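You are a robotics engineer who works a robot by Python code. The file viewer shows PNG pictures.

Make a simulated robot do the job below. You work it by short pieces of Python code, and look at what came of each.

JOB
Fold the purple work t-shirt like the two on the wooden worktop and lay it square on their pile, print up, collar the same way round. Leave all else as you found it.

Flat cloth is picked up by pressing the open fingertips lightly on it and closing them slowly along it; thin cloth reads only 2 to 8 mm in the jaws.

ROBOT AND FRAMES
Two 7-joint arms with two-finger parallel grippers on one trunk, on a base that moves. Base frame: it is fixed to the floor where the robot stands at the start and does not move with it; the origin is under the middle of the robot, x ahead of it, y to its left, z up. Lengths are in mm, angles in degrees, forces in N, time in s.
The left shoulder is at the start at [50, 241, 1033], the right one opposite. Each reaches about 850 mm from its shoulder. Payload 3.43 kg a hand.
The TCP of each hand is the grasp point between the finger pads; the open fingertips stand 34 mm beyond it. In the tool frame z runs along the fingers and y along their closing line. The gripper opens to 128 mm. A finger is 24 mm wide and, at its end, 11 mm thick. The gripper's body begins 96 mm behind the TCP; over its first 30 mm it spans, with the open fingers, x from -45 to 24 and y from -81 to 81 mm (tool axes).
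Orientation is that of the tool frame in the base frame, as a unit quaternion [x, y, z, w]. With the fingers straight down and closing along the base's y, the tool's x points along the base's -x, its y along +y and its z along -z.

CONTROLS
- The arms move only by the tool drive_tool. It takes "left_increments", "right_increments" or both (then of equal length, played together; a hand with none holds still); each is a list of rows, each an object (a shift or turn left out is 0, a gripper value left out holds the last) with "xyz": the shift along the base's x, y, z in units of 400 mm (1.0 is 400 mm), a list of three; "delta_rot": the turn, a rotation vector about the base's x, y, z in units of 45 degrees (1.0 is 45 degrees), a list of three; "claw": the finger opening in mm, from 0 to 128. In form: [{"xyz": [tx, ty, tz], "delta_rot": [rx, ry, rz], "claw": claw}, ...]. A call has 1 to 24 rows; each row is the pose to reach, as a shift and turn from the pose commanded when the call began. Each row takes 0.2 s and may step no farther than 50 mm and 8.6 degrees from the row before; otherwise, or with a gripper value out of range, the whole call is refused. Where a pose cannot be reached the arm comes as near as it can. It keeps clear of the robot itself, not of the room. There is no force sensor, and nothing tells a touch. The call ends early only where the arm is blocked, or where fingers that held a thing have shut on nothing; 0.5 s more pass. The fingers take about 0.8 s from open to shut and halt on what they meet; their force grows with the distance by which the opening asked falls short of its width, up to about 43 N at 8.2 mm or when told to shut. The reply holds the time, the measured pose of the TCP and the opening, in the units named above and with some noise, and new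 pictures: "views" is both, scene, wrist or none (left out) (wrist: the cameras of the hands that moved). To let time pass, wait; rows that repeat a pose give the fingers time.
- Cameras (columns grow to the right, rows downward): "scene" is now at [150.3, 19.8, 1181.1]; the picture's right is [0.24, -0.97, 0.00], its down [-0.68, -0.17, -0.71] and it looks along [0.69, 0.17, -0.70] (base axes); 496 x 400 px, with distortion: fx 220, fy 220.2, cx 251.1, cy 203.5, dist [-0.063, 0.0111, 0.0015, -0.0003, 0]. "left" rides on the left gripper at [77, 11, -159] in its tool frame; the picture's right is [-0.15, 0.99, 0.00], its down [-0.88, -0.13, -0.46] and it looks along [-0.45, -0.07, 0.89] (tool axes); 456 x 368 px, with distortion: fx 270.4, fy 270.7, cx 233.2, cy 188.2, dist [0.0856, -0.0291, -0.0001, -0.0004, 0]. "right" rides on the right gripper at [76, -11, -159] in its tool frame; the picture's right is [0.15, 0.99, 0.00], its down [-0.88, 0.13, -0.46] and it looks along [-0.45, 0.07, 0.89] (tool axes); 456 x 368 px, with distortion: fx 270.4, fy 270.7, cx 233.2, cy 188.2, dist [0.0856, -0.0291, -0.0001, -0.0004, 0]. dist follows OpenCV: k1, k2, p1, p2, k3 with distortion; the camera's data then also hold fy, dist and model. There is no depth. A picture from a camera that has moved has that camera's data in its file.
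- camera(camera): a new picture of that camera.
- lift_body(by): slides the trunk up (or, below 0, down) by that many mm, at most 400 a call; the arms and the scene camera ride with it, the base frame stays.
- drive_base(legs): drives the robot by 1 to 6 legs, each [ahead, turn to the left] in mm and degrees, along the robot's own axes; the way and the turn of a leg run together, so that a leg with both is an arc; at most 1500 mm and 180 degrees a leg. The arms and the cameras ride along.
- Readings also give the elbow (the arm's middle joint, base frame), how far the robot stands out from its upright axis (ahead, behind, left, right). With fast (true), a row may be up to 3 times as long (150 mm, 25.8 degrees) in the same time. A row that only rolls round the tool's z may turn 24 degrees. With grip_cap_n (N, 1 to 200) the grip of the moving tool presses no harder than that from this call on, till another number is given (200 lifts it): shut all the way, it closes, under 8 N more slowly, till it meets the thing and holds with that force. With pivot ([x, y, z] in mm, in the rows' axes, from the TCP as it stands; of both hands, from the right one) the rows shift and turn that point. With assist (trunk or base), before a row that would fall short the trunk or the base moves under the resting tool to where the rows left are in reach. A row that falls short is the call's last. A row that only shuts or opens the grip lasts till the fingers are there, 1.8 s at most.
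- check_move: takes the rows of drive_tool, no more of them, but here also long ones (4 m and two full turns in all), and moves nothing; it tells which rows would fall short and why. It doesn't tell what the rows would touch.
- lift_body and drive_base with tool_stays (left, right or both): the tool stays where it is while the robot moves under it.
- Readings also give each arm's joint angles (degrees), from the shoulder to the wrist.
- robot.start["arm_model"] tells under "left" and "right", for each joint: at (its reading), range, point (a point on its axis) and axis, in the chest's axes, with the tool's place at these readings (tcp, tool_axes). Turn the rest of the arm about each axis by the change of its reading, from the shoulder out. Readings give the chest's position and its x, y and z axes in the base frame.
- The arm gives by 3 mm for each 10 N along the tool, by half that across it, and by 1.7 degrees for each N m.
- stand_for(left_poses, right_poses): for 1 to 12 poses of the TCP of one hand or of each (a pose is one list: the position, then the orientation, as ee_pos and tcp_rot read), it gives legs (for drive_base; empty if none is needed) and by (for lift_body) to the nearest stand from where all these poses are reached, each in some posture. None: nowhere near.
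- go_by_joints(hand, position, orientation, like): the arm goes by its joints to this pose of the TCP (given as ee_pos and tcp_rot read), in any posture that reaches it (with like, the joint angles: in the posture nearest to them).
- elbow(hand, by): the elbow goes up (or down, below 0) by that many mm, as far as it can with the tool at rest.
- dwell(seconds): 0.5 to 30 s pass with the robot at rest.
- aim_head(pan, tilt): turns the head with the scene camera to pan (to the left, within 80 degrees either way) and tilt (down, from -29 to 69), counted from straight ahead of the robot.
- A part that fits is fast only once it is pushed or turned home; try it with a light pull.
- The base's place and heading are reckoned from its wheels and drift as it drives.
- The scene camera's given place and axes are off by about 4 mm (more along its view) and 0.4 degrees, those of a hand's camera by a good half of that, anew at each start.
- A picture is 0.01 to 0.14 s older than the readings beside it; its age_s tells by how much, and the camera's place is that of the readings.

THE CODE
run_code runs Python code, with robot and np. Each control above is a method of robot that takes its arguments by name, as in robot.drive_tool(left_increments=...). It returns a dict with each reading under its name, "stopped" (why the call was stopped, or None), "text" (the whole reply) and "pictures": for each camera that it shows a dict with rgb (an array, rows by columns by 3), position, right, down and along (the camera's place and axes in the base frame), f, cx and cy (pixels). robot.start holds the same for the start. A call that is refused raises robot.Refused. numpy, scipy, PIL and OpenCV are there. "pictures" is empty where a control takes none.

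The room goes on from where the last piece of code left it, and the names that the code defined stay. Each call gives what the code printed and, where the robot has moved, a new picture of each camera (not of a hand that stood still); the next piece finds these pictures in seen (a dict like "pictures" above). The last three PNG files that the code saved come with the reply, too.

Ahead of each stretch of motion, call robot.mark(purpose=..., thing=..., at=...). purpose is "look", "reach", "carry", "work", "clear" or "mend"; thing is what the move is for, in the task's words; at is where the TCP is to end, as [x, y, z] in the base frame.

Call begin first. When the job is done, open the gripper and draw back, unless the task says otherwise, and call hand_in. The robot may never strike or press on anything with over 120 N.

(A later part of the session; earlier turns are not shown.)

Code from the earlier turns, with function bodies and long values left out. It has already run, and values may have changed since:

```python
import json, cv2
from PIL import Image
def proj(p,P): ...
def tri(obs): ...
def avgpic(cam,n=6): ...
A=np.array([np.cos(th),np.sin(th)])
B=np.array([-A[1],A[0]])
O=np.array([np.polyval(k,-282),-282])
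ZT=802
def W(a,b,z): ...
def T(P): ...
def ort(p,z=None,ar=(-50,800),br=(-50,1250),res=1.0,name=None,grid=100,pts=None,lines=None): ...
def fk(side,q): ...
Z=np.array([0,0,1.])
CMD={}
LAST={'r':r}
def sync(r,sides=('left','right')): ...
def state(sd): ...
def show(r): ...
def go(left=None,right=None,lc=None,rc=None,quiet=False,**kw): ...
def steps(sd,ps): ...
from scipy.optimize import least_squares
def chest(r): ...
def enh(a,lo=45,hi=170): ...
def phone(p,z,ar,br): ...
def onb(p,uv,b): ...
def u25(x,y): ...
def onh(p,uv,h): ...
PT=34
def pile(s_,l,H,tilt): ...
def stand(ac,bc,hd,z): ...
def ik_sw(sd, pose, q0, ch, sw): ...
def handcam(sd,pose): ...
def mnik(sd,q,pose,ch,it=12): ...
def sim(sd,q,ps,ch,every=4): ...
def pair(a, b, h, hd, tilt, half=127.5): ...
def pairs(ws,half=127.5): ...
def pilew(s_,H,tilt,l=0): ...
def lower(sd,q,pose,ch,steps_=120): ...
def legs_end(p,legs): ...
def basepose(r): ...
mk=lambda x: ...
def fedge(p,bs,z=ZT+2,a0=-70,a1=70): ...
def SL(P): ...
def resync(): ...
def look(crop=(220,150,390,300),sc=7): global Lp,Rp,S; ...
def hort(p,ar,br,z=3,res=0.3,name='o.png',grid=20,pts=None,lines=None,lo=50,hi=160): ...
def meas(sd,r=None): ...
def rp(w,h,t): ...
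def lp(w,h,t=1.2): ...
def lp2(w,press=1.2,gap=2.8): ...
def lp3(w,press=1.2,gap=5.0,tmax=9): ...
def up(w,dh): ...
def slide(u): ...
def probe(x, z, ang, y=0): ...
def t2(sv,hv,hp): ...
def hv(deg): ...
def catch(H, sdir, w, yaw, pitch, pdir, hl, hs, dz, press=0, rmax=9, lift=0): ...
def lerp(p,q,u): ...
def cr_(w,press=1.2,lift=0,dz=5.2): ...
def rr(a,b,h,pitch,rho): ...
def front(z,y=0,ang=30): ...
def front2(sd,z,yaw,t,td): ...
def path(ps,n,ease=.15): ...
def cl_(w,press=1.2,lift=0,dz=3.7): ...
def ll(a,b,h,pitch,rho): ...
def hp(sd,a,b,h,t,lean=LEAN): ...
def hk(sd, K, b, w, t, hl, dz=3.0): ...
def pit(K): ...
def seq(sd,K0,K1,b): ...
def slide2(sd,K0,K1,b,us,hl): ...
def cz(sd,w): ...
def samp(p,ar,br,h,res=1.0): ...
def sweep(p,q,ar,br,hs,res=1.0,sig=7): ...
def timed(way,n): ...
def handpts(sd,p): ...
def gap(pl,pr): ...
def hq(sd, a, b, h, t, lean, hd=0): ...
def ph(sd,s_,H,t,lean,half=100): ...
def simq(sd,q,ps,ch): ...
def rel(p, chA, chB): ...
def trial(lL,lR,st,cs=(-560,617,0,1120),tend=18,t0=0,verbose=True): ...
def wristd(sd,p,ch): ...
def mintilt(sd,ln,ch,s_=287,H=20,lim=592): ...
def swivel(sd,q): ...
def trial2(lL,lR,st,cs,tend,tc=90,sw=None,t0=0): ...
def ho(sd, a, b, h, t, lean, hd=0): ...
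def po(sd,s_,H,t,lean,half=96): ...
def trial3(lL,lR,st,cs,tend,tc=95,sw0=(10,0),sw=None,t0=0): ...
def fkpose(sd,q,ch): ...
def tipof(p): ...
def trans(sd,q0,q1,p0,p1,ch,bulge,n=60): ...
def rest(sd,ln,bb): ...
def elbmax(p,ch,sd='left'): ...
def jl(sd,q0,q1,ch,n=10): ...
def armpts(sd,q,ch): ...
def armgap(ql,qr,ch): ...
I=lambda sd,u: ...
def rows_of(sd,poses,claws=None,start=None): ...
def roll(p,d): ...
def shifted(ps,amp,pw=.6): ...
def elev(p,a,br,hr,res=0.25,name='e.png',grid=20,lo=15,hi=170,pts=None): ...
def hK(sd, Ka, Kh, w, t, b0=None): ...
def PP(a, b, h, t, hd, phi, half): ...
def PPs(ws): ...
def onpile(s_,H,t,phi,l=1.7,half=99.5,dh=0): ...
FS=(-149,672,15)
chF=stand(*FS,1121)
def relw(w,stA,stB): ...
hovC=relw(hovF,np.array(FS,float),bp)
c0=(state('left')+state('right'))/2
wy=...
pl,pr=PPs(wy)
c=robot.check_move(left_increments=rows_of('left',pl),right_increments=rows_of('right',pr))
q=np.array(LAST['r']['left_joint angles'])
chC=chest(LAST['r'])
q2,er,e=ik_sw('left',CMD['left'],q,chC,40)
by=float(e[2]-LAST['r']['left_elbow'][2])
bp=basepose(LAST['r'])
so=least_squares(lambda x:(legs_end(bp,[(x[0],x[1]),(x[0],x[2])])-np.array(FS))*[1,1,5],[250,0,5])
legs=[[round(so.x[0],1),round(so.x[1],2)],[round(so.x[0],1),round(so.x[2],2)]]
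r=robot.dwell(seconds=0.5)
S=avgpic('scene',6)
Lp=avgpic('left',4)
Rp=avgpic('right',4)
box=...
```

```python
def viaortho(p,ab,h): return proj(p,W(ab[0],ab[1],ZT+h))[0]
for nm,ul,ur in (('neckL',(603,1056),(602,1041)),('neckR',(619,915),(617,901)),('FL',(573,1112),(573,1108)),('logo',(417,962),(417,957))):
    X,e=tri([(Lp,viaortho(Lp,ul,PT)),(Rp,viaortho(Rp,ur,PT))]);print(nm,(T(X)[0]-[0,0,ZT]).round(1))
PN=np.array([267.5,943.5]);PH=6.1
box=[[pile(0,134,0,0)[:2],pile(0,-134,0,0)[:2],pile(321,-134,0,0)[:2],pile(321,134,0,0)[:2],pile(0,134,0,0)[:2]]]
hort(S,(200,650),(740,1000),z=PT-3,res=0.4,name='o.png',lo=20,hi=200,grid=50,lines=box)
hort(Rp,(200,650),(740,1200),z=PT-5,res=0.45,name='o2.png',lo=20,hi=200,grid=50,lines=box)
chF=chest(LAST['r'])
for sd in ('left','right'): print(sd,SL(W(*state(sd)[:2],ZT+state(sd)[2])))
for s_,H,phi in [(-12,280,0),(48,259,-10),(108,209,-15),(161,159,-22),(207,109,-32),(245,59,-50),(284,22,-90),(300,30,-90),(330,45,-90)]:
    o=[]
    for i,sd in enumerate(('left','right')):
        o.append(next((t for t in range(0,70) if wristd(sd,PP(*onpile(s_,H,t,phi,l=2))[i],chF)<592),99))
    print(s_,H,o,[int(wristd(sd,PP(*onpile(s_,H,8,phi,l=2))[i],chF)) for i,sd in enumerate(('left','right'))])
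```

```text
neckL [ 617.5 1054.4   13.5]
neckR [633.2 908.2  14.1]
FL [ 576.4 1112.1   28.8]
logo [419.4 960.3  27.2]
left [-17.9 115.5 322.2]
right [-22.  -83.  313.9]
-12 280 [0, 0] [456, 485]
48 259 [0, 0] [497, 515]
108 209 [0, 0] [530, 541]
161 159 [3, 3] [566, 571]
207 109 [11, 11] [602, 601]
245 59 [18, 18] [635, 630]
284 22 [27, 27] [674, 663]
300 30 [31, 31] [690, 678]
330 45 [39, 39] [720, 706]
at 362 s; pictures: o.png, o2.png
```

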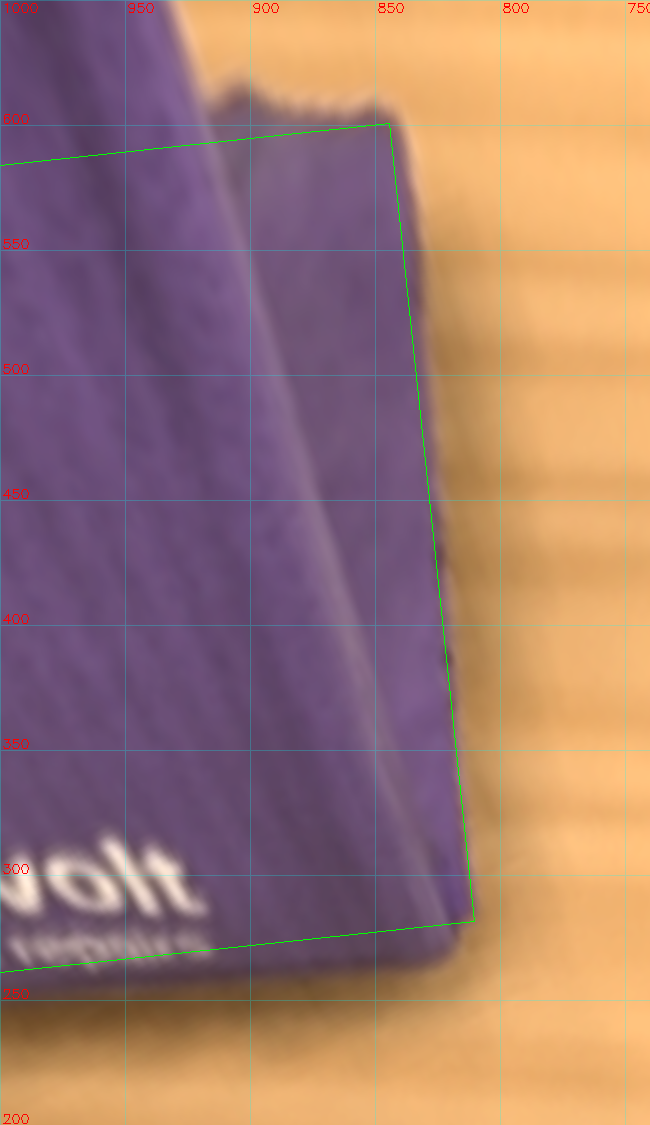

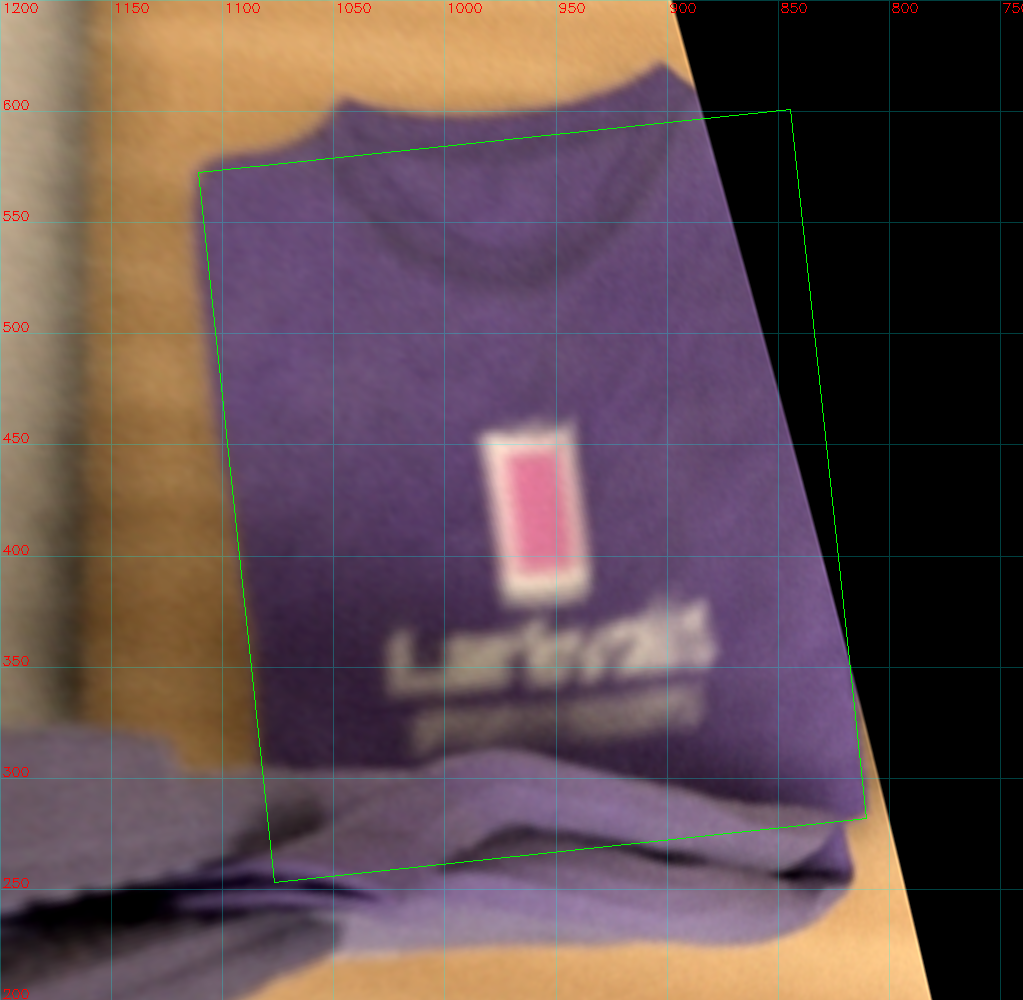

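```python
def lay(rows,n):
    # rows: (row, s, H, pitch, phi, l, dh)
    w=timed(rows,n);return PPs([onpile(x[0],x[1],x[2],x[3],l=x[4],dh=x[5]) for x in w])
full=[[0,-20,318,8,0,16.2,-1.3],[4,-15,298,8,0,4,-.2],[6,-9,281,7,0,2,0],[8,14,271,6,-5,2,0],[10,52,257,5,-10,2,0],[13,110,208,5,-15,2,0],[16,162,159,7,-22,2,0],[19,208,109,13,-32,2,0],[22,244,64,20,-48,2,0],[24,254,52,22,-58,2,0]]
PL,PR=lay(full,24);print(steps('left',PL),steps('right',PR))
o=simq('left',np.array(LAST['r']['left_joint angles']),PL,chF);print([int(x[2][1]) for x in o],[int(elbmax(p,chF)) for p in PL])
c=robot.check_move(left_increments=rows_of('left',PL),right_increments=rows_of('right',PR));print(c['text'])
if 'every row' in c['text']:
    r=go(PL[:5],PR[:5]);print(swivel('left',np.array(r['left_joint angles'])),r['stands out'])
```

```text
(np.float64(26.599024799486923), np.float64(2.588707588707579)) (np.float64(26.421154403358138), np.float64(2.5887075887075865))
[1099, 1098, 1098, 1098, 1098, 1098, 1095, 1090, 1084, 1076, 1071, 1065, 1059, 1053, 1047, 1042, 1038, 1037, 1036, 1036, 1036, 1035, 1035, 1034] [1159, 1159, 1159, 1160, 1161, 1160, 1157, 1151, 1142, 1132, 1124, 1116, 1106, 1096, 1088, 1079, 1072, 1070, 1069, 1068, 1069, 1069, 1068, 1067]
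every row is in reach
t 364.6 stopped None chest z 1121.9
left tip [ 244.1 1043.2  326.6] cmd [ 244.1 1043.7  327.3] rot err 0.3 grip 7.0 q [150.4, 33.6, -126.9, 89.3, 124.0, -94.7, -56.5] elbow [ -56. 1119. 1348.]
right tip [264.2 845.3 320.3] cmd [265.  845.8 319.6] rot err 0.2 grip 6.2 q [112.5, 8.5, -69.9, 80.6, 103.2, -100.1, -4.7] elbow [ 238.  504. 1247.]
32.56963227724255 [510.0, 280.0, 470.0, 340.0]
at 365 s; pictures: scene, right, left
```

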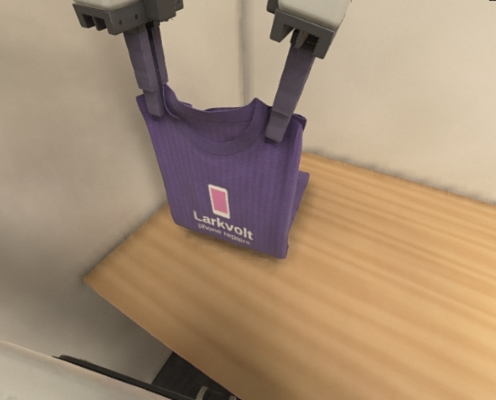

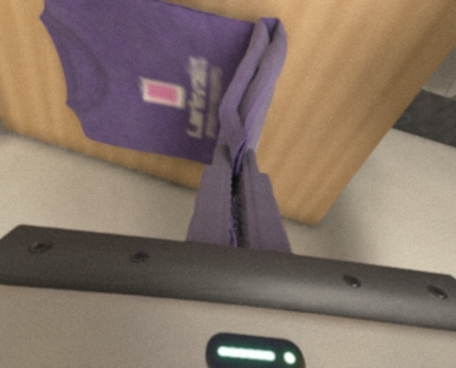

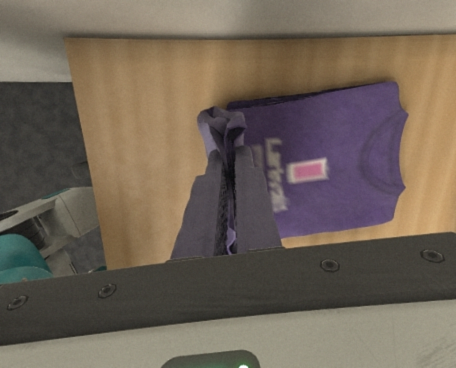

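```python
Lp=avgpic('left',4)
g=Lp['rgb'].astype(float)
for u in (90,160,300,400):
    col=(g[15:70,u-3:u+4,0]-g[15:70,u-3:u+4,2]).mean(1);v=15+np.argmax(np.diff(col))+.5;print('wall line',np.round(onh(Lp,(u,v),0),0))
c_=timed(full,24)[4];print(c_)
full2=[[0,*c_],[2,0,279,2,0,2,0],[4,30,266,-2,-8,2,0],[6,70,243,-3,-12,2,0],[9,124,196,-1,-16,2,0],[12,172,149,5,-23,2,0],[15,214,102,13,-33,2,0],[18,247,62,20,-48,2,0],[20,256,52,22,-58,2,0]]
PL,PR=lay(full2,20);print(steps('left',PL),steps('right',PR))
o=simq('left',np.array(LAST['r']['left_joint angles']),PL,chF);print([int(x[2][1]) for x in o],[int(elbmax(p,chF)) for p in PL]);print([x[0].round().astype(int).tolist() for x in o[::3]])
print([int(wristd('left',p,chF)) for p in PL],[int(wristd('right',p,chF)) for p in PR])
print('left camera b',[int(T(handpts('left',p))[:,1].max()) for p in PL[::3]])
c=robot.check_move(left_increments=rows_of('left',PL),right_increments=rows_of('right',PR));print(c['text'])
```

```text
wall line [  51. 1197.    0.]
wall line [ 161. 1195.    0.]
wall line [ 404. 1194.    0.]
wall line [ 589. 1192.    0.]
[-12.72732641 289.45331136   7.625        0.           2.64350649
  -0.06514085]
(np.float64(24.35392355497799), np.float64(3.033102480952134)) (np.float64(24.132116659143996), np.float64(3.0331024809521376))
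[1112, 1104, 1095, 1084, 1074, 1063, 1055, 1048, 1041, 1036, 1034, 1034, 1035, 1037, 1039, 1040, 1041, 1041, 1041, 1040] [1153, 1145, 1134, 1121, 1109, 1095, 1084, 1075, 1065, 1058, 1055, 1055, 1056, 1059, 1061, 1063, 1064, 1065, 1064, 1064]
[[148, 31, -127, 85, 125, -97, -59], [138, 23, -128, 69, 127, -101, -67], [128, 15, -129, 52, 125, -100, -74], [119, 10, -129, 40, 123, -94, -77], [114, 9, -130, 39, 120, -83, -76], [109, 10, -131, 42, 117, -70, -71], [106, 10, -133, 43, 114, -60, -68]]
[476, 490, 508, 526, 542, 556, 566, 574, 581, 586, 588, 588, 588, 586, 584, 583, 583, 583, 583, 583] [501, 511, 525, 539, 552, 564, 572, 579, 584, 588, 589, 590, 589, 588, 586, 585, 584, 584, 584, 584]
left camera b [1120, 1126, 1132, 1137, 1139, 1141, 1141]
every row is in reach
at 368 s; pictures: scene
```

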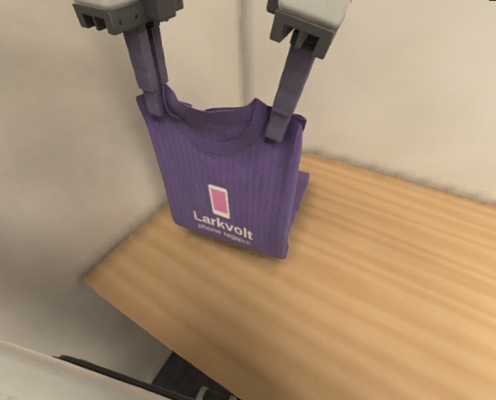

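```python
print(state('left'),state('right'),steps('left',PL),steps('right',PR))
r=go(PL,PR)
S=avgpic('scene',6);Lp=avgpic('left',4);Rp=avgpic('right',4)
Image.fromarray(np.hstack([cv2.resize(Lp['rgb'],None,fx=2,fy=2,interpolation=cv2.INTER_CUBIC),cv2.resize(Rp['rgb'],None,fx=2,fy=2,interpolation=cv2.INTER_CUBIC)])).save('h.png')
Image.fromarray(enh(cv2.resize(S['rgb'][130:290,150:340],None,fx=6.5,fy=6.5,interpolation=cv2.INTER_CUBIC),20,190)).save('z.png')
hort(S,(200,680),(740,1200),z=PT+10,res=0.45,name='o.png',lo=20,hi=200,grid=50,lines=box)
```

```text
[ 244.10304162 1043.72466378  327.30331136] [265.02461171 845.8274988  319.60331136] (np.float64(24.35392355497799), np.float64(3.033102480952134)) (np.float64(24.132116659143996), np.float64(3.0331024809521376))
t 374.3 stopped None chest z 1120.9
left tip [ 514.1 1071.4   88.5] cmd [ 514.5 1072.    88. ] rot err 0.3 grip 7.0 q [103.3, 11.5, -124.8, 42.1, 105.3, -62.4, -66.2] elbow [ 125. 1048. 1180.]
right tip [527.6 873.   84.8] cmd [529.2 873.4  84. ] rot err 0.2 grip 6.2 q [88.9, 0.1, -85.2, 42.5, 79.1, -66.8, -41.9] elbow [ 254.  555. 1117.]
at 375 s; pictures: scene, right, left, h.png, z.png, o.png
```

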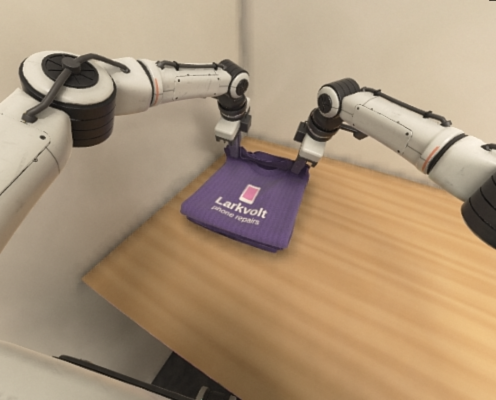

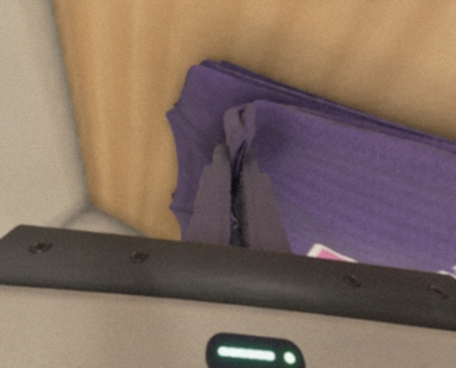

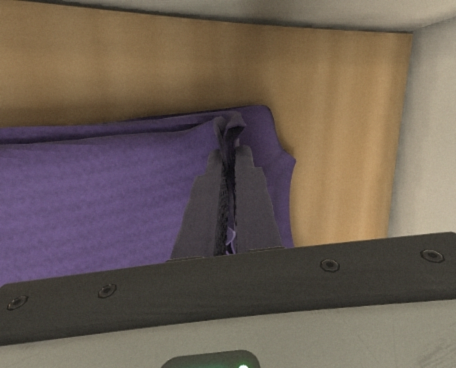

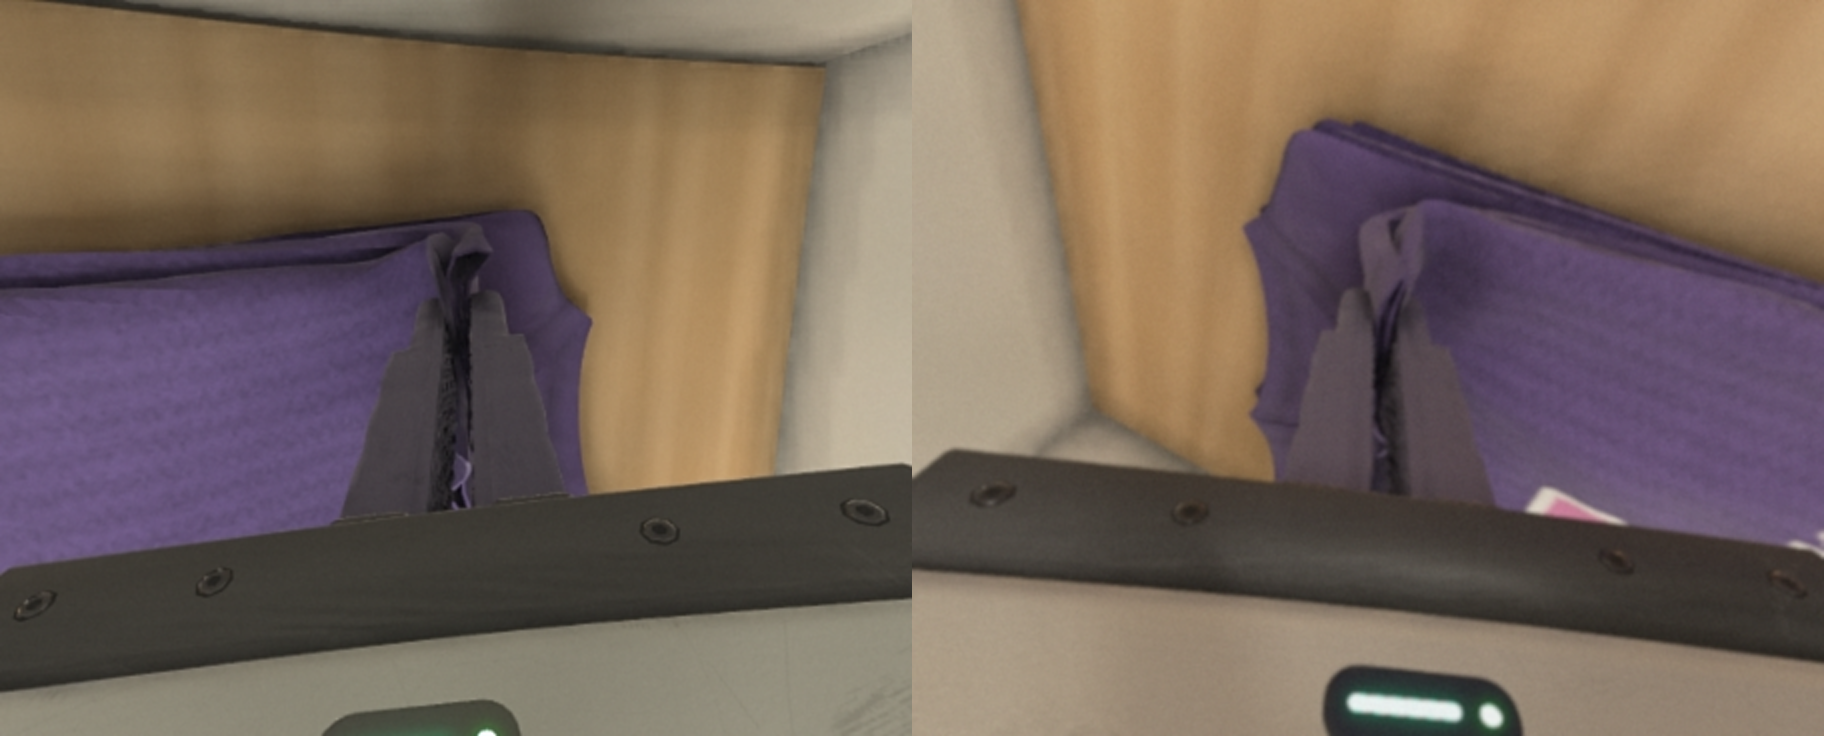

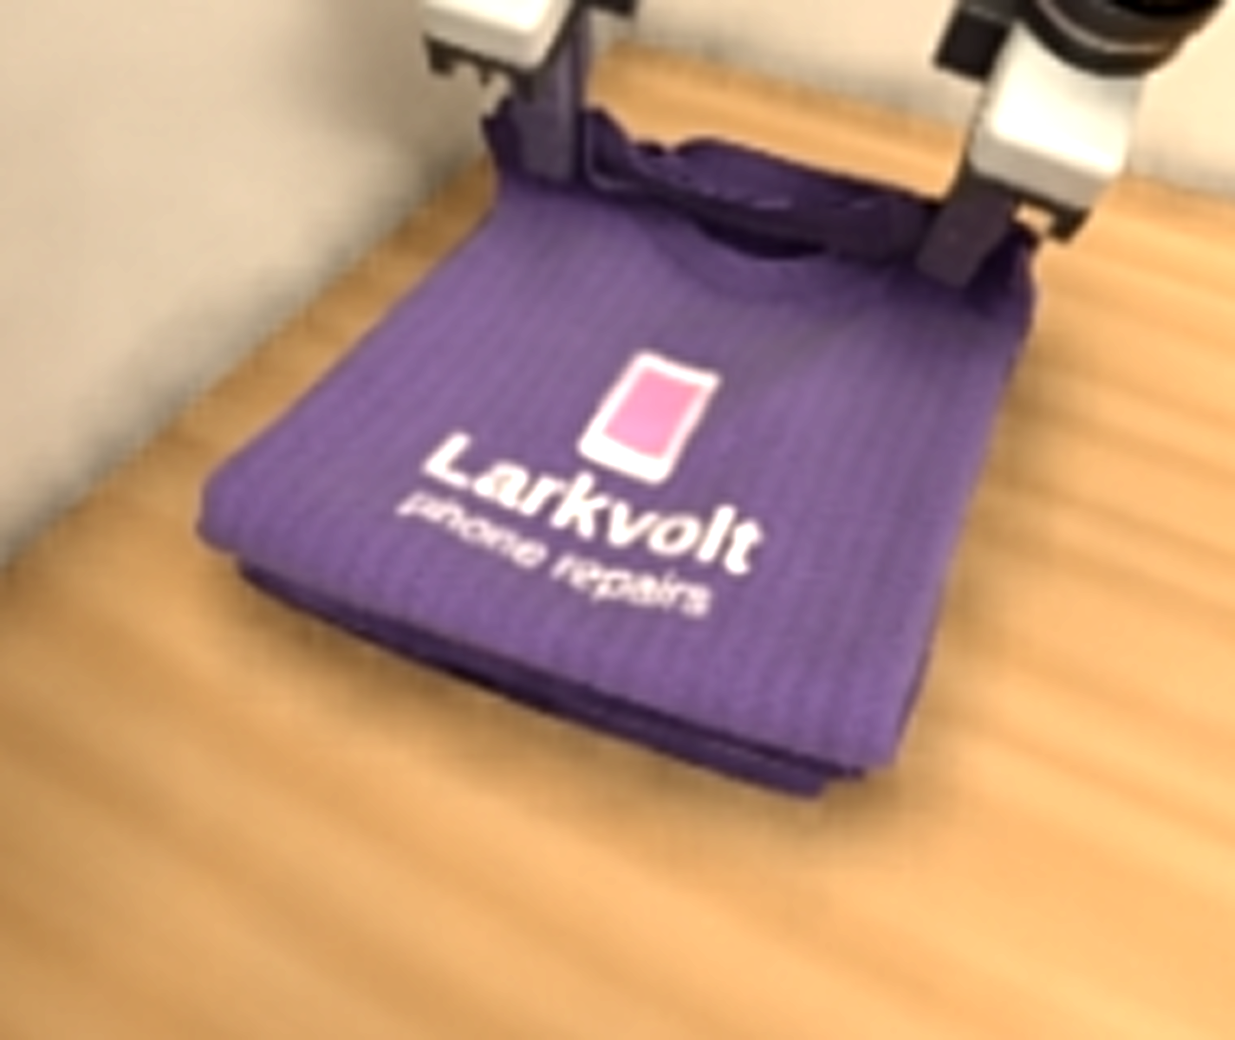

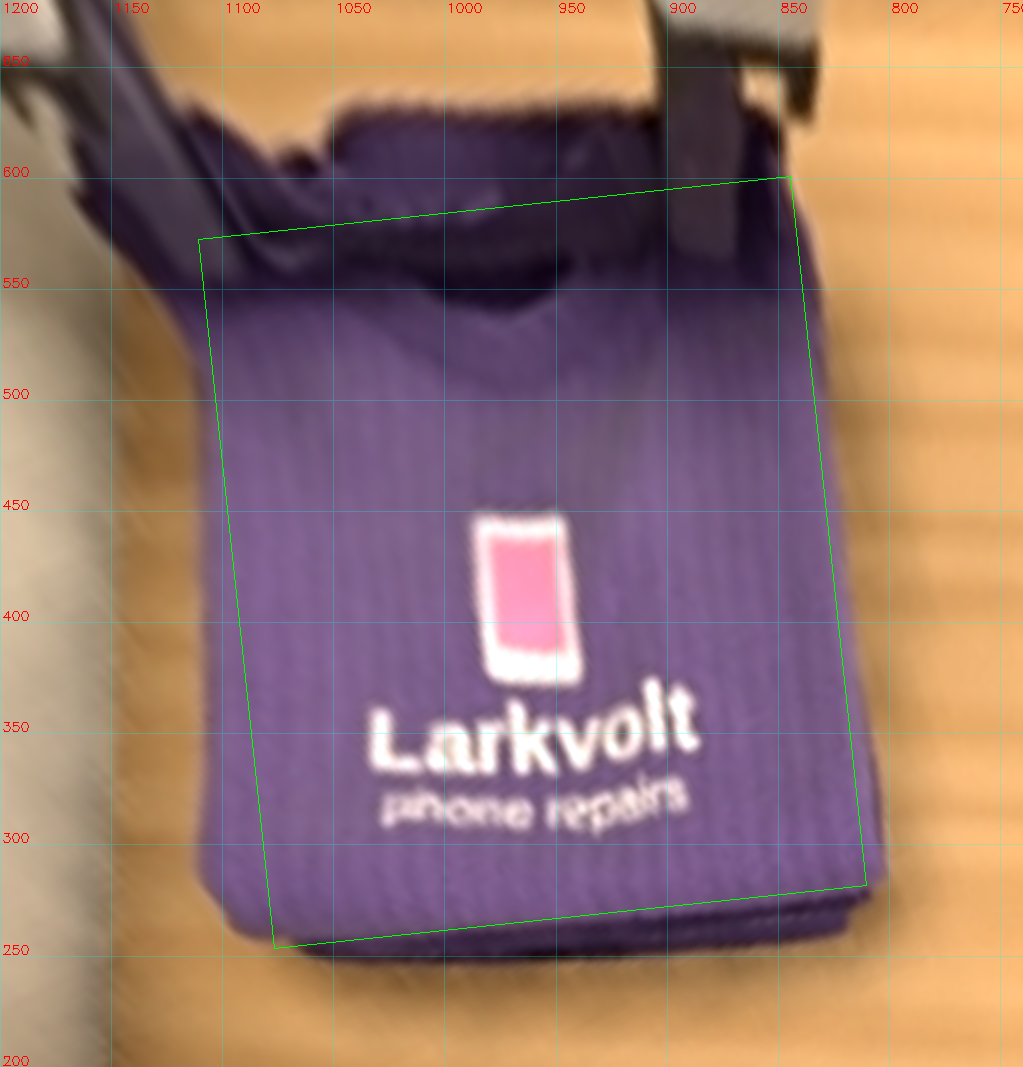

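```python
def sl_ortho(p,h,sr,lr,res=0.4,name=None,lo=15,hi=170,grid=20,boxl=True):
    ss=np.arange(sr[1],sr[0],-res);ls=np.arange(lr[1],lr[0],-res);SS,LLg=np.meshgrid(ss,ls,indexing='ij');t=np.radians(PH)
    aa=PN[0]+SS*np.cos(t)-LLg*np.sin(t);bb=PN[1]+SS*np.sin(t)+LLg*np.cos(t)
    P=O+aa.reshape(-1,1)*A+bb.reshape(-1,1)*B+(ZT+h)*Z;uv=proj(p,P).astype(np.float32)
    src=(255*np.clip((p['rgb'].astype(float)-lo)/(hi-lo),0,1)**.8).astype(np.uint8)
    g=cv2.remap(src,uv[:,0].reshape(SS.shape),uv[:,1].reshape(SS.shape),cv2.INTER_CUBIC);ov=g.copy()
    px=lambda s_,l:(int(round((lr[1]-l)/res)),int(round((sr[1]-s_)/res)))
    sa=range(int(np.ceil(sr[0]/grid)*grid),sr[1]+1,grid);la=range(int(np.ceil(lr[0]/grid)*grid),lr[1]+1,grid)
    for x in sa: cv2.line(ov,px(x,lr[0]),px(x,lr[1]),(0,255,255),1)
    for x in la: cv2.line(ov,px(sr[0],x),px(sr[1],x),(0,255,255),1)
    g=cv2.addWeighted(ov,.2,g,.8,0)
    for x in sa: cv2.putText(g,str(x),(2,px(x,0)[1]-2),0,.42,(255,0,0),1)
    for x in la: cv2.putText(g,str(x),(px(0,x)[0]+2,12),0,.38,(255,0,0),1)
    if boxl: cv2.polylines(g,[np.array([px(0,134),px(0,-134),px(324,-134),px(324,134)],np.int32)],True,(0,255,0),1)
    if name: Image.fromarray(g).save(name)
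    return g
print(SL(Lp['position']),SL(Rp['position']),SL(S['position']))
Image.fromarray(np.hstack([sl_ortho(Lp,40,(-30,390),(40,200)),sl_ortho(Rp,40,(-30,390),(-200,-40))])).save('o1.png')
Image.fromarray(np.hstack([sl_ortho(Lp,29,(-30,390),(40,200)),sl_ortho(Rp,29,(-30,390),(-200,-40))])).save('o2.png')
```

```text
[192.7 141.9 247.3] [ 198.1 -222.8  209. ] [-294.6 -172.6  432.6]
at 375 s; pictures: o1.png, o2.png
```

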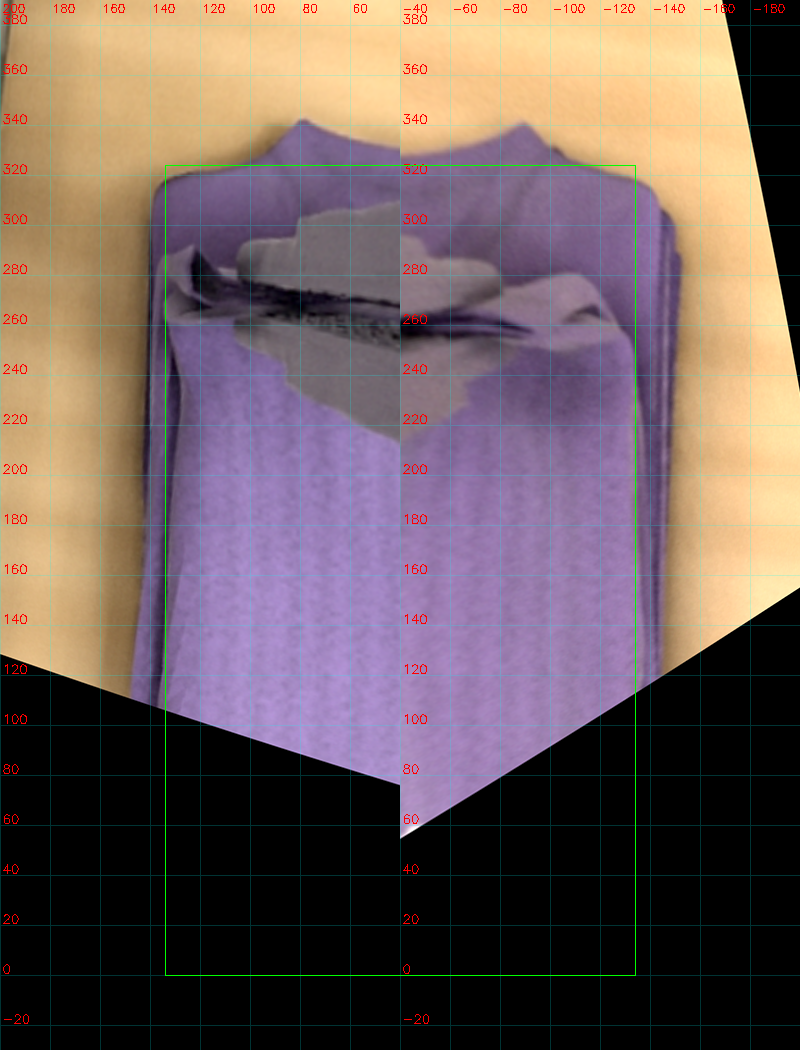

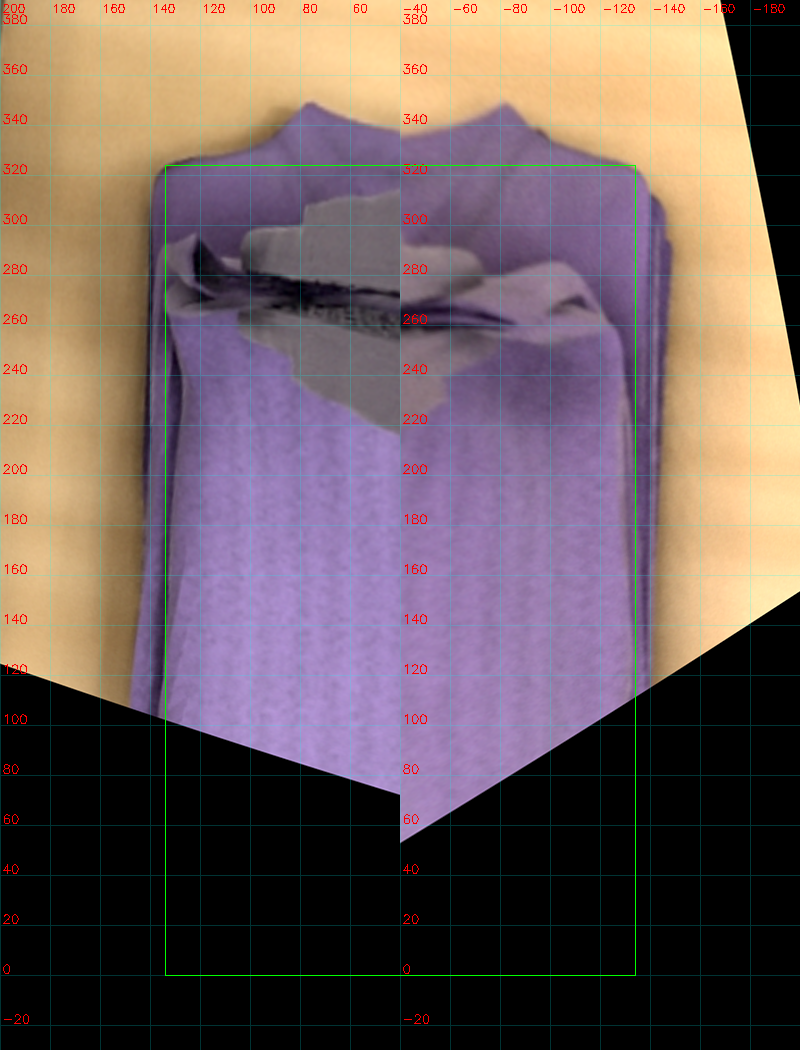

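```python
fin=[[0,256,52,22,-58,2,0],[2,270,37,25,-74,1.5,0],[4,281,26,27.5,-90,1,0]]
PL,PR=lay(fin,4)
rel_=[[0,281,26,27.5,-90,1,0],[1,281,26,27.5,-90,1,0],[2,287,29.5,29,-90,1,0],[4,303,39.5,32.5,-90,1,0],[5,309,43.5,34,-90,1,0],[6,309,43.5,34,-90,1,0]]
QL,QR=lay(rel_,6)
print([int(wristd('left',p,chF)) for p in PL+QL],[int(wristd('right',p,chF)) for p in PR+QR])
c=robot.check_move(left_increments=rows_of('left',PL+QL),right_increments=rows_of('right',PR+QR));print(c['text'])
if 'every row' in c['text']:
    cl=[None]*4+[22,42,58,72,72,72]
    r=go(PL+QL,PR+QR,lc=cl,rc=cl)
    S=avgpic('scene',6);Lp=avgpic('left',4);Rp=avgpic('right',4)
    Image.fromarray(np.hstack([cv2.resize(Lp['rgb'],None,fx=2,fy=2,interpolation=cv2.INTER_CUBIC),cv2.resize(Rp['rgb'],None,fx=2,fy=2,interpolation=cv2.INTER_CUBIC)])).save('h.png')
    Image.fromarray(enh(cv2.resize(S['rgb'][120:270,165:335],None,fx=7,fy=7,interpolation=cv2.INTER_CUBIC),20,190)).save('z.png')
    Image.fromarray(np.hstack([sl_ortho(Lp,42,(130,400),(-20,200),res=.33),sl_ortho(Rp,42,(130,400),(-200,20),res=.33)])).save('o1.png')
```

```text
[584, 584, 585, 585, 585, 585, 586, 587, 587, 587] [584, 585, 585, 586, 586, 586, 586, 587, 588, 588]
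every row is in reach
t 382.0 stopped None chest z 1118.8
left tip [ 567.9 1076.3   77.3] cmd [ 567.9 1076.7   77.5] rot err 0.3 grip 71.6 q [99.2, 10.1, -125.3, 39.3, 97.9, -48.9, -60.2] elbow [ 131. 1042. 1157.]
right tip [579.9 877.4  78.3] cmd [581.4 878.   77.5] rot err 0.1 grip 72.0 q [87.9, -0.6, -90.7, 40.3, 72.6, -54.5, -40.6] elbow [ 252.  560. 1107.]
at 382 s; pictures: scene, right, left, h.png, z.png, o1.png
```

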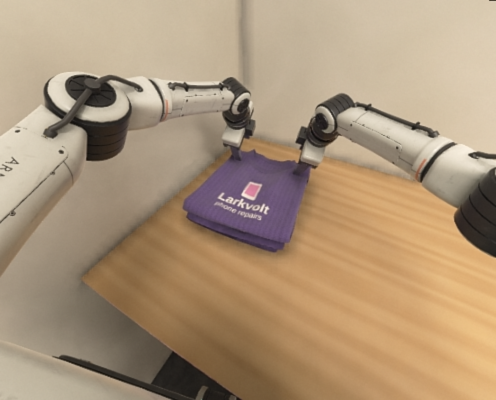

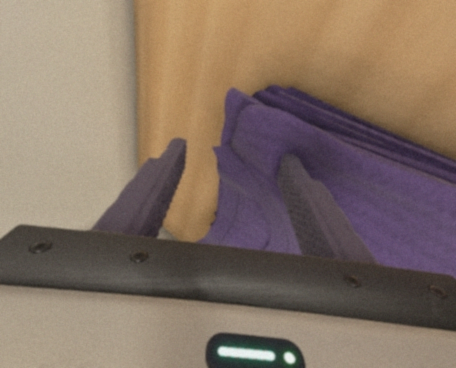

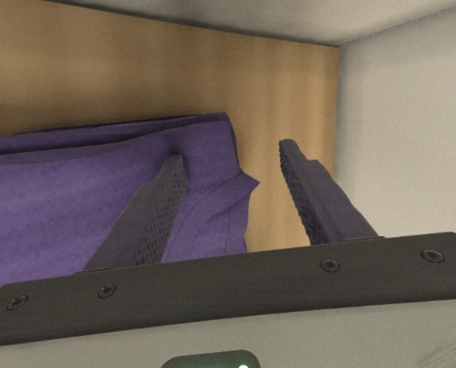

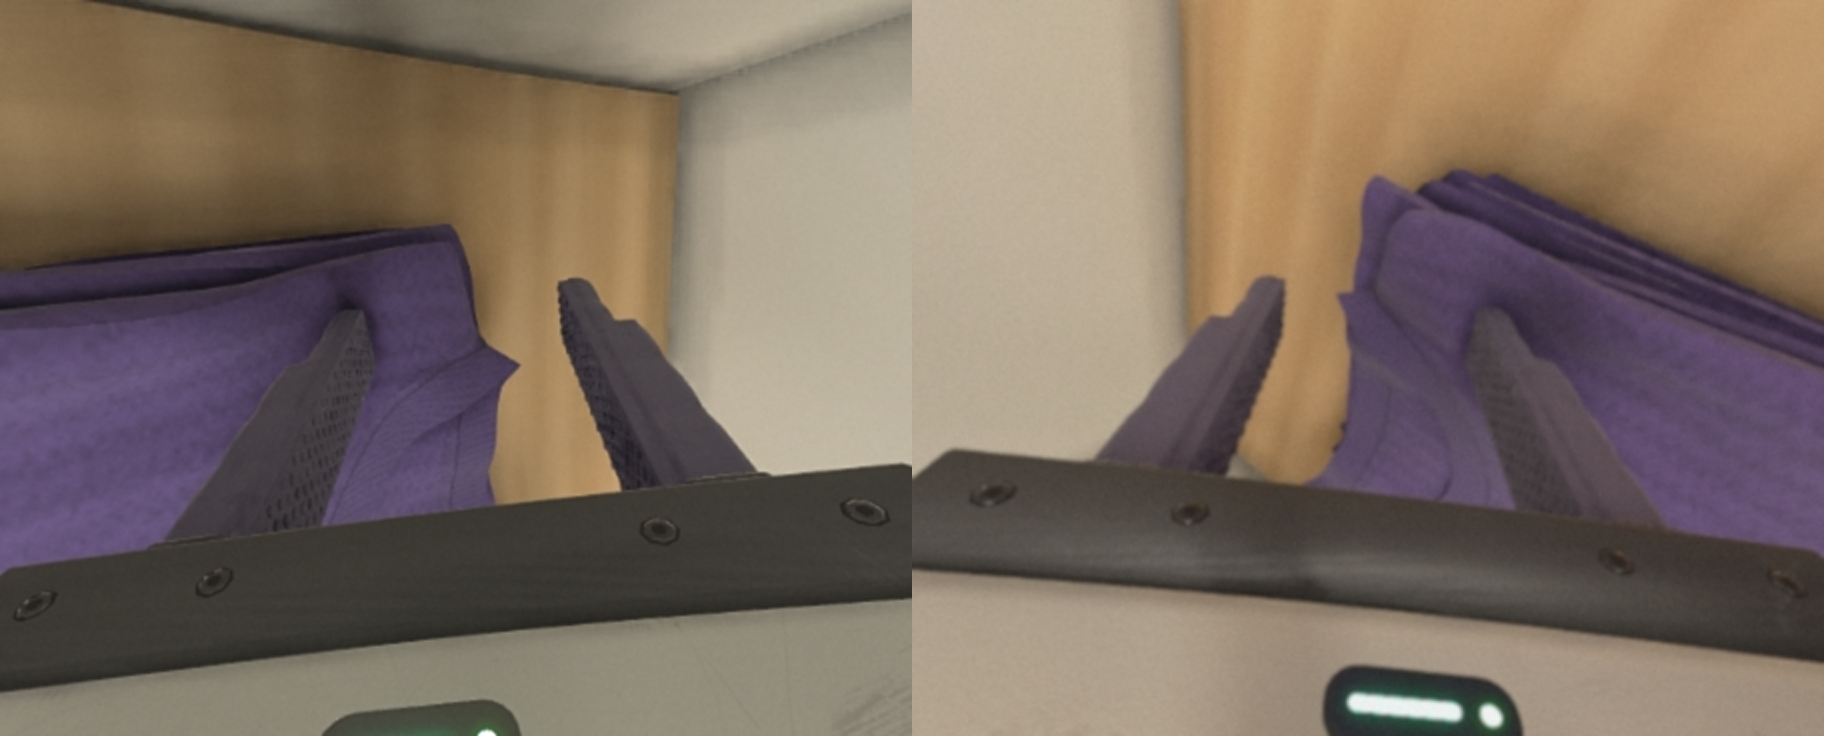

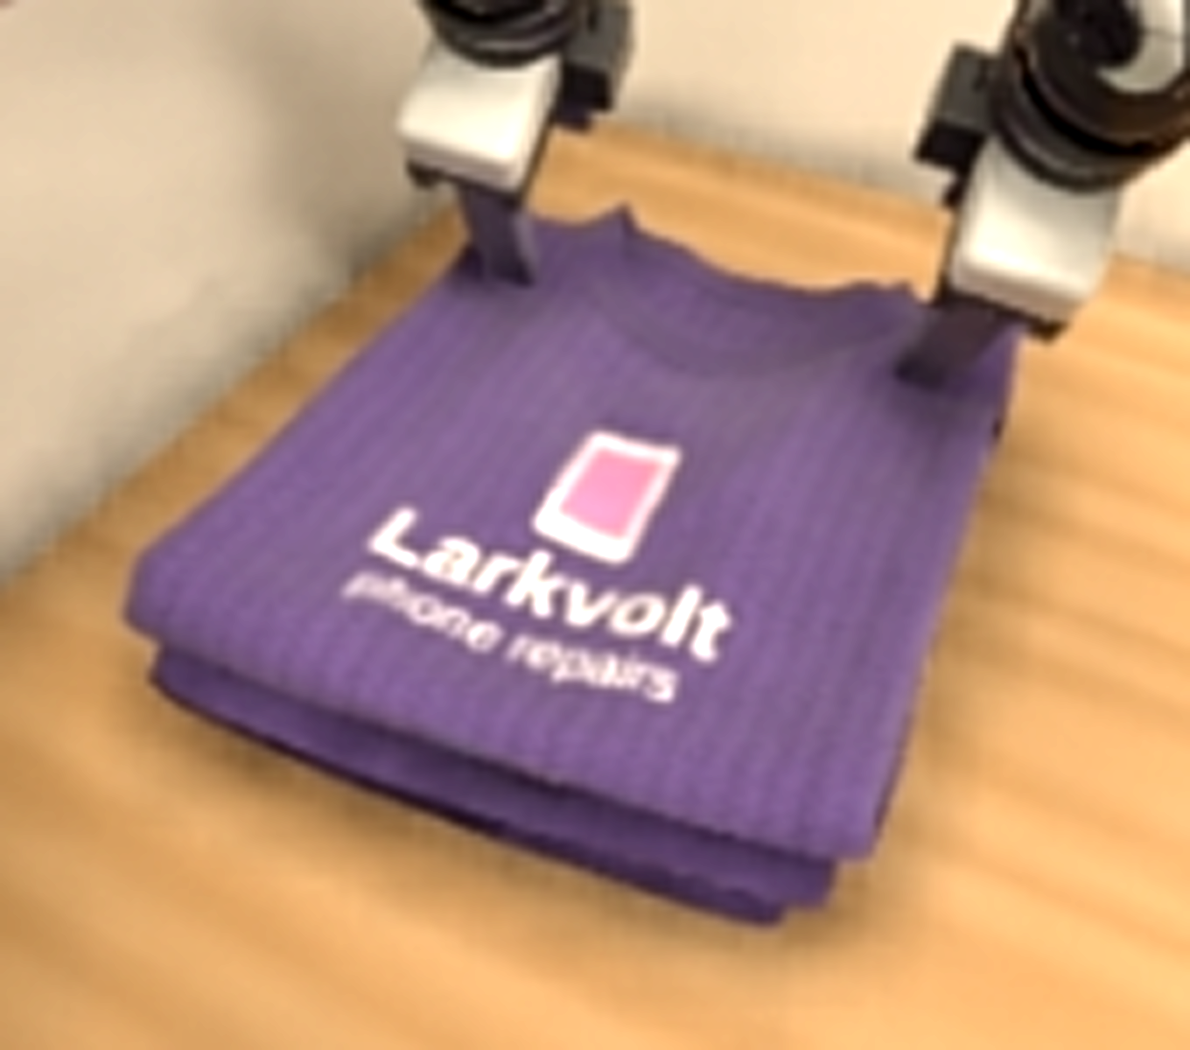

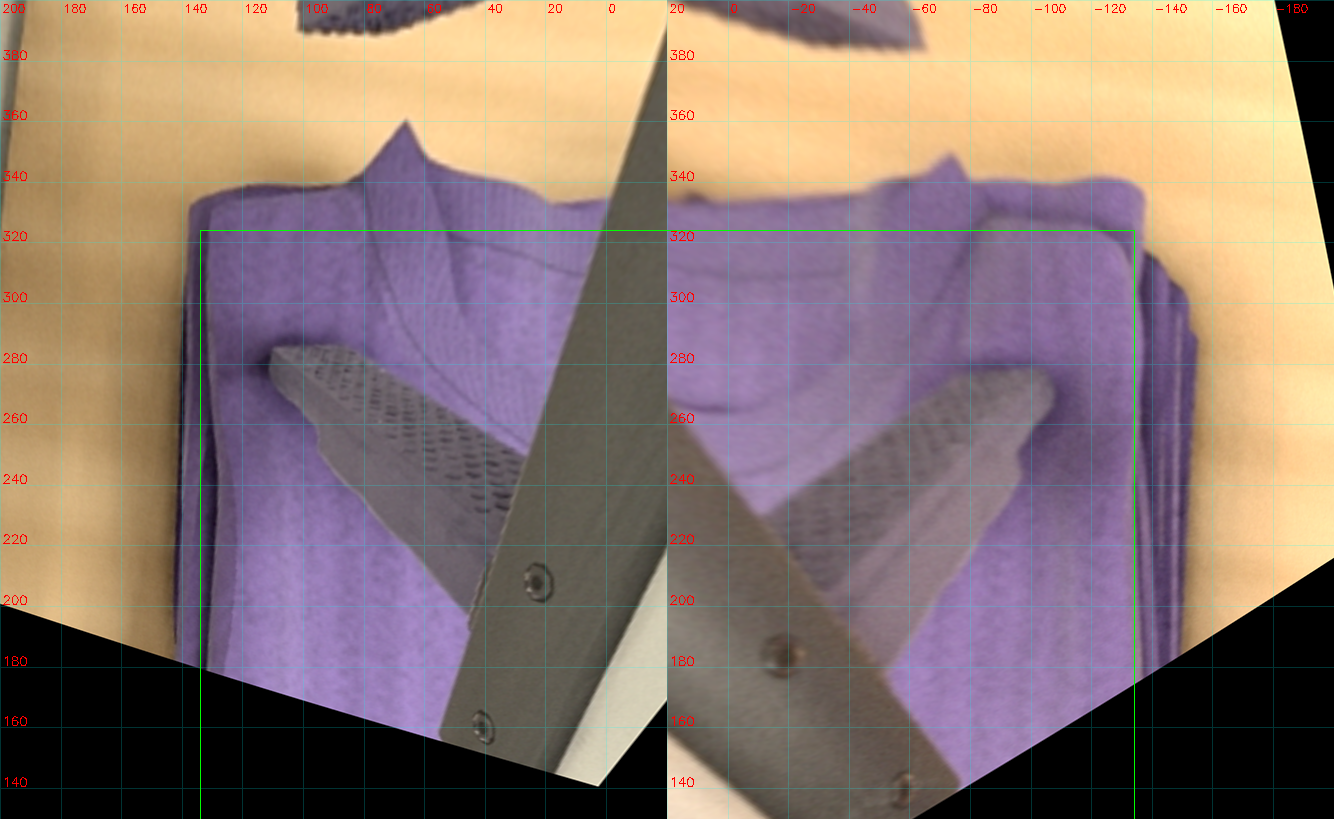

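```python
S=avgpic('scene',10)
Image.fromarray(np.hstack([sl_ortho(S,h,(-50,390),(-190,190),res=.6,lo=10,hi=200) for h in (44,26)])).save('o.png')
g=S['rgb'].astype(float).mean(2)
for l in (-100,-50,0,50,100):
    ss=np.arange(-40,41,2.0);P=np.array([W(*pile(s_,l,0,0)[:2],ZT+43) for s_ in ss]);uv=proj(S,P).astype(np.float32)
    v=cv2.remap(S['rgb'][...,1].astype(np.float32),uv[:,0][None],uv[:,1][None],cv2.INTER_LINEAR)[0];print(l,' '.join(f'{int(x):3d}' for x in v))
print('  ',' '.join(f'{int(x):3d}' for x in ss))
```

```text
-100 130 126 122 118 113 110 108 105  95  79  60  53  52  54  59  65  67  65  63  61  59  58  56  53  52  60  72  80  81  81  82  83  84  86  87  87  85  85  85  85  85
-50 120 116 112 109 105 103 102 102  99  84  64  47  46  48  52  59  61  61  59  57  54  52  50  48  51  59  70  78  80  81  81  83  84  84  85  87  87  87  86  86  85
0 116 115 111 108 104 101  98  96  96  93  78  54  36  40  48  57  58  57  57  56  55  52  49  48  52  64  73  79  80  81  80  80  81  83  84  84  84  84  84  84  84
50 121 119 116 111 107 103  99  95  93  93  93  87  72  51  43  55  62  62  60  59  58  57  56  54  53  59  66  70  74  76  77  80  82  84  84  84  86  87  87  87  87
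100 130 129 127 126 124 120 115 112 109 105 102 100 100  98  93  76  57  56  60  62  62  61  61  59  56  53  54  56  66  74  76  77  77  78  79  80  80  80  82  82  83
   -40 -38 -36 -34 -32 -30 -28 -26 -24 -22 -20 -18 -16 -14 -12 -10  -8  -6  -4  -2   0   2   4   6   8  10  12  14  16  18  20  22  24  26  28  30  32  34  36  38  40
at 382 s; pictures: o.png
```

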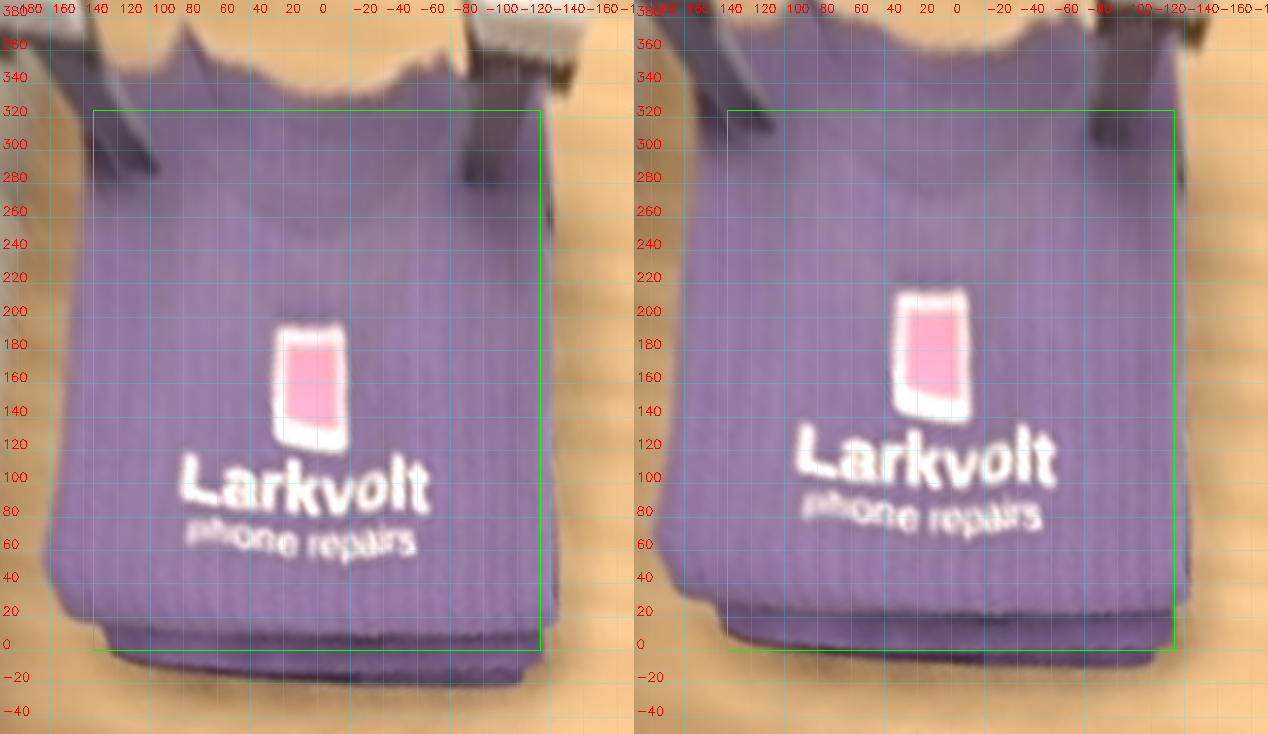

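```python
up=[[0,309,43.5,34,-90,1,0],[2,308,72,34,-90,1,0],[4,298,125,34,-90,0,0],[7,272,190,34,-90,-6,0]]
PL,PR=lay(up,7);print(steps('left',PL),[int(wristd('left',p,chF)) for p in PL],[int(wristd('right',p,chF)) for p in PR],[int(elbmax(p,chest(LAST['r']))) for p in PL])
c=robot.check_move(left_increments=rows_of('left',PL),right_increments=rows_of('right',PR));print(c['text'])
if 'every row' in c['text'] and max(elbmax(p,chest(LAST['r'])) for p in PL)<1100:
    robot.mark(purpose='clear',thing='purple t-shirt on the pile',at=(PL[-1][0]-260*chest(LAST['r'])[1][:,0]).tolist())
    r=go(PL,PR)
    r=robot.drive_base(legs=[[-260,0]]);print(r['stopped'],r['time_s'])
    LAST['r']=r;sync(r);show(r);print(basepose(r))
    S=avgpic('scene',8);Lp=avgpic('left',5);Rp=avgpic('right',5)
    Image.fromarray(np.hstack([cv2.resize(Lp['rgb'],None,fx=2,fy=2,interpolation=cv2.INTER_CUBIC),cv2.resize(Rp['rgb'],None,fx=2,fy=2,interpolation=cv2.INTER_CUBIC)])).save('h.png')
    Image.fromarray(cv2.resize(S['rgb'],None,fx=2.5,fy=2.5,interpolation=cv2.INTER_CUBIC)).save('s.png')
    Image.fromarray(np.hstack([sl_ortho(p,44,(-50,400),(-190,190),res=.6,lo=10,hi=200) for p in (Lp,Rp)])).save('o.png')
```

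```text
(np.float64(28.585240870491816), np.float64(0.0)) [587, 586, 583, 579, 575, 570, 564] [587, 586, 584, 580, 576, 570, 564] [1057, 1058, 1062, 1068, 1073, 1078, 1084]
every row is in reach
t 384.0 stopped None chest z 1120.6
left tip [ 531.7 1065.7  223.6] cmd [ 531.9 1065.8  224. ] rot err 0.3 grip 71.6 q [115.3, 16.7, -119.1, 52.8, 97.1, -62.8, -58.6] elbow [  95. 1068. 1241.]
right tip [544.  866.8 224.8] cmd [545.3 867.1 224. ] rot err 0.1 grip 72.0 q [101.2, 4.9, -85.2, 53.1, 76.3, -69.6, -36.3] elbow [ 255.  529. 1183.]
None 386.1
t 386.1 stopped None chest z 1120.6
left tip [ 278.2 1002.9  224.1] cmd [ 278.2 1002.9  224.1] rot err 0.0 grip 71.6 q [115.3, 16.7, -119.1, 52.8, 97.1, -62.7, -58.7] elbow [-158. 1006. 1241.]
right tip [290.2 803.5 225. ] cmd [290.2 803.5 225. ] rot err 0.0 grip 72.0 q [101.2, 4.9, -85.2, 52.9, 76.4, -69.6, -36.4] elbow [  -0.  467. 1182.]
[-402.88731688  624.83612605   13.49647084]
at 386 s; pictures: scene, right, left, h.png, s.png, o.png
```

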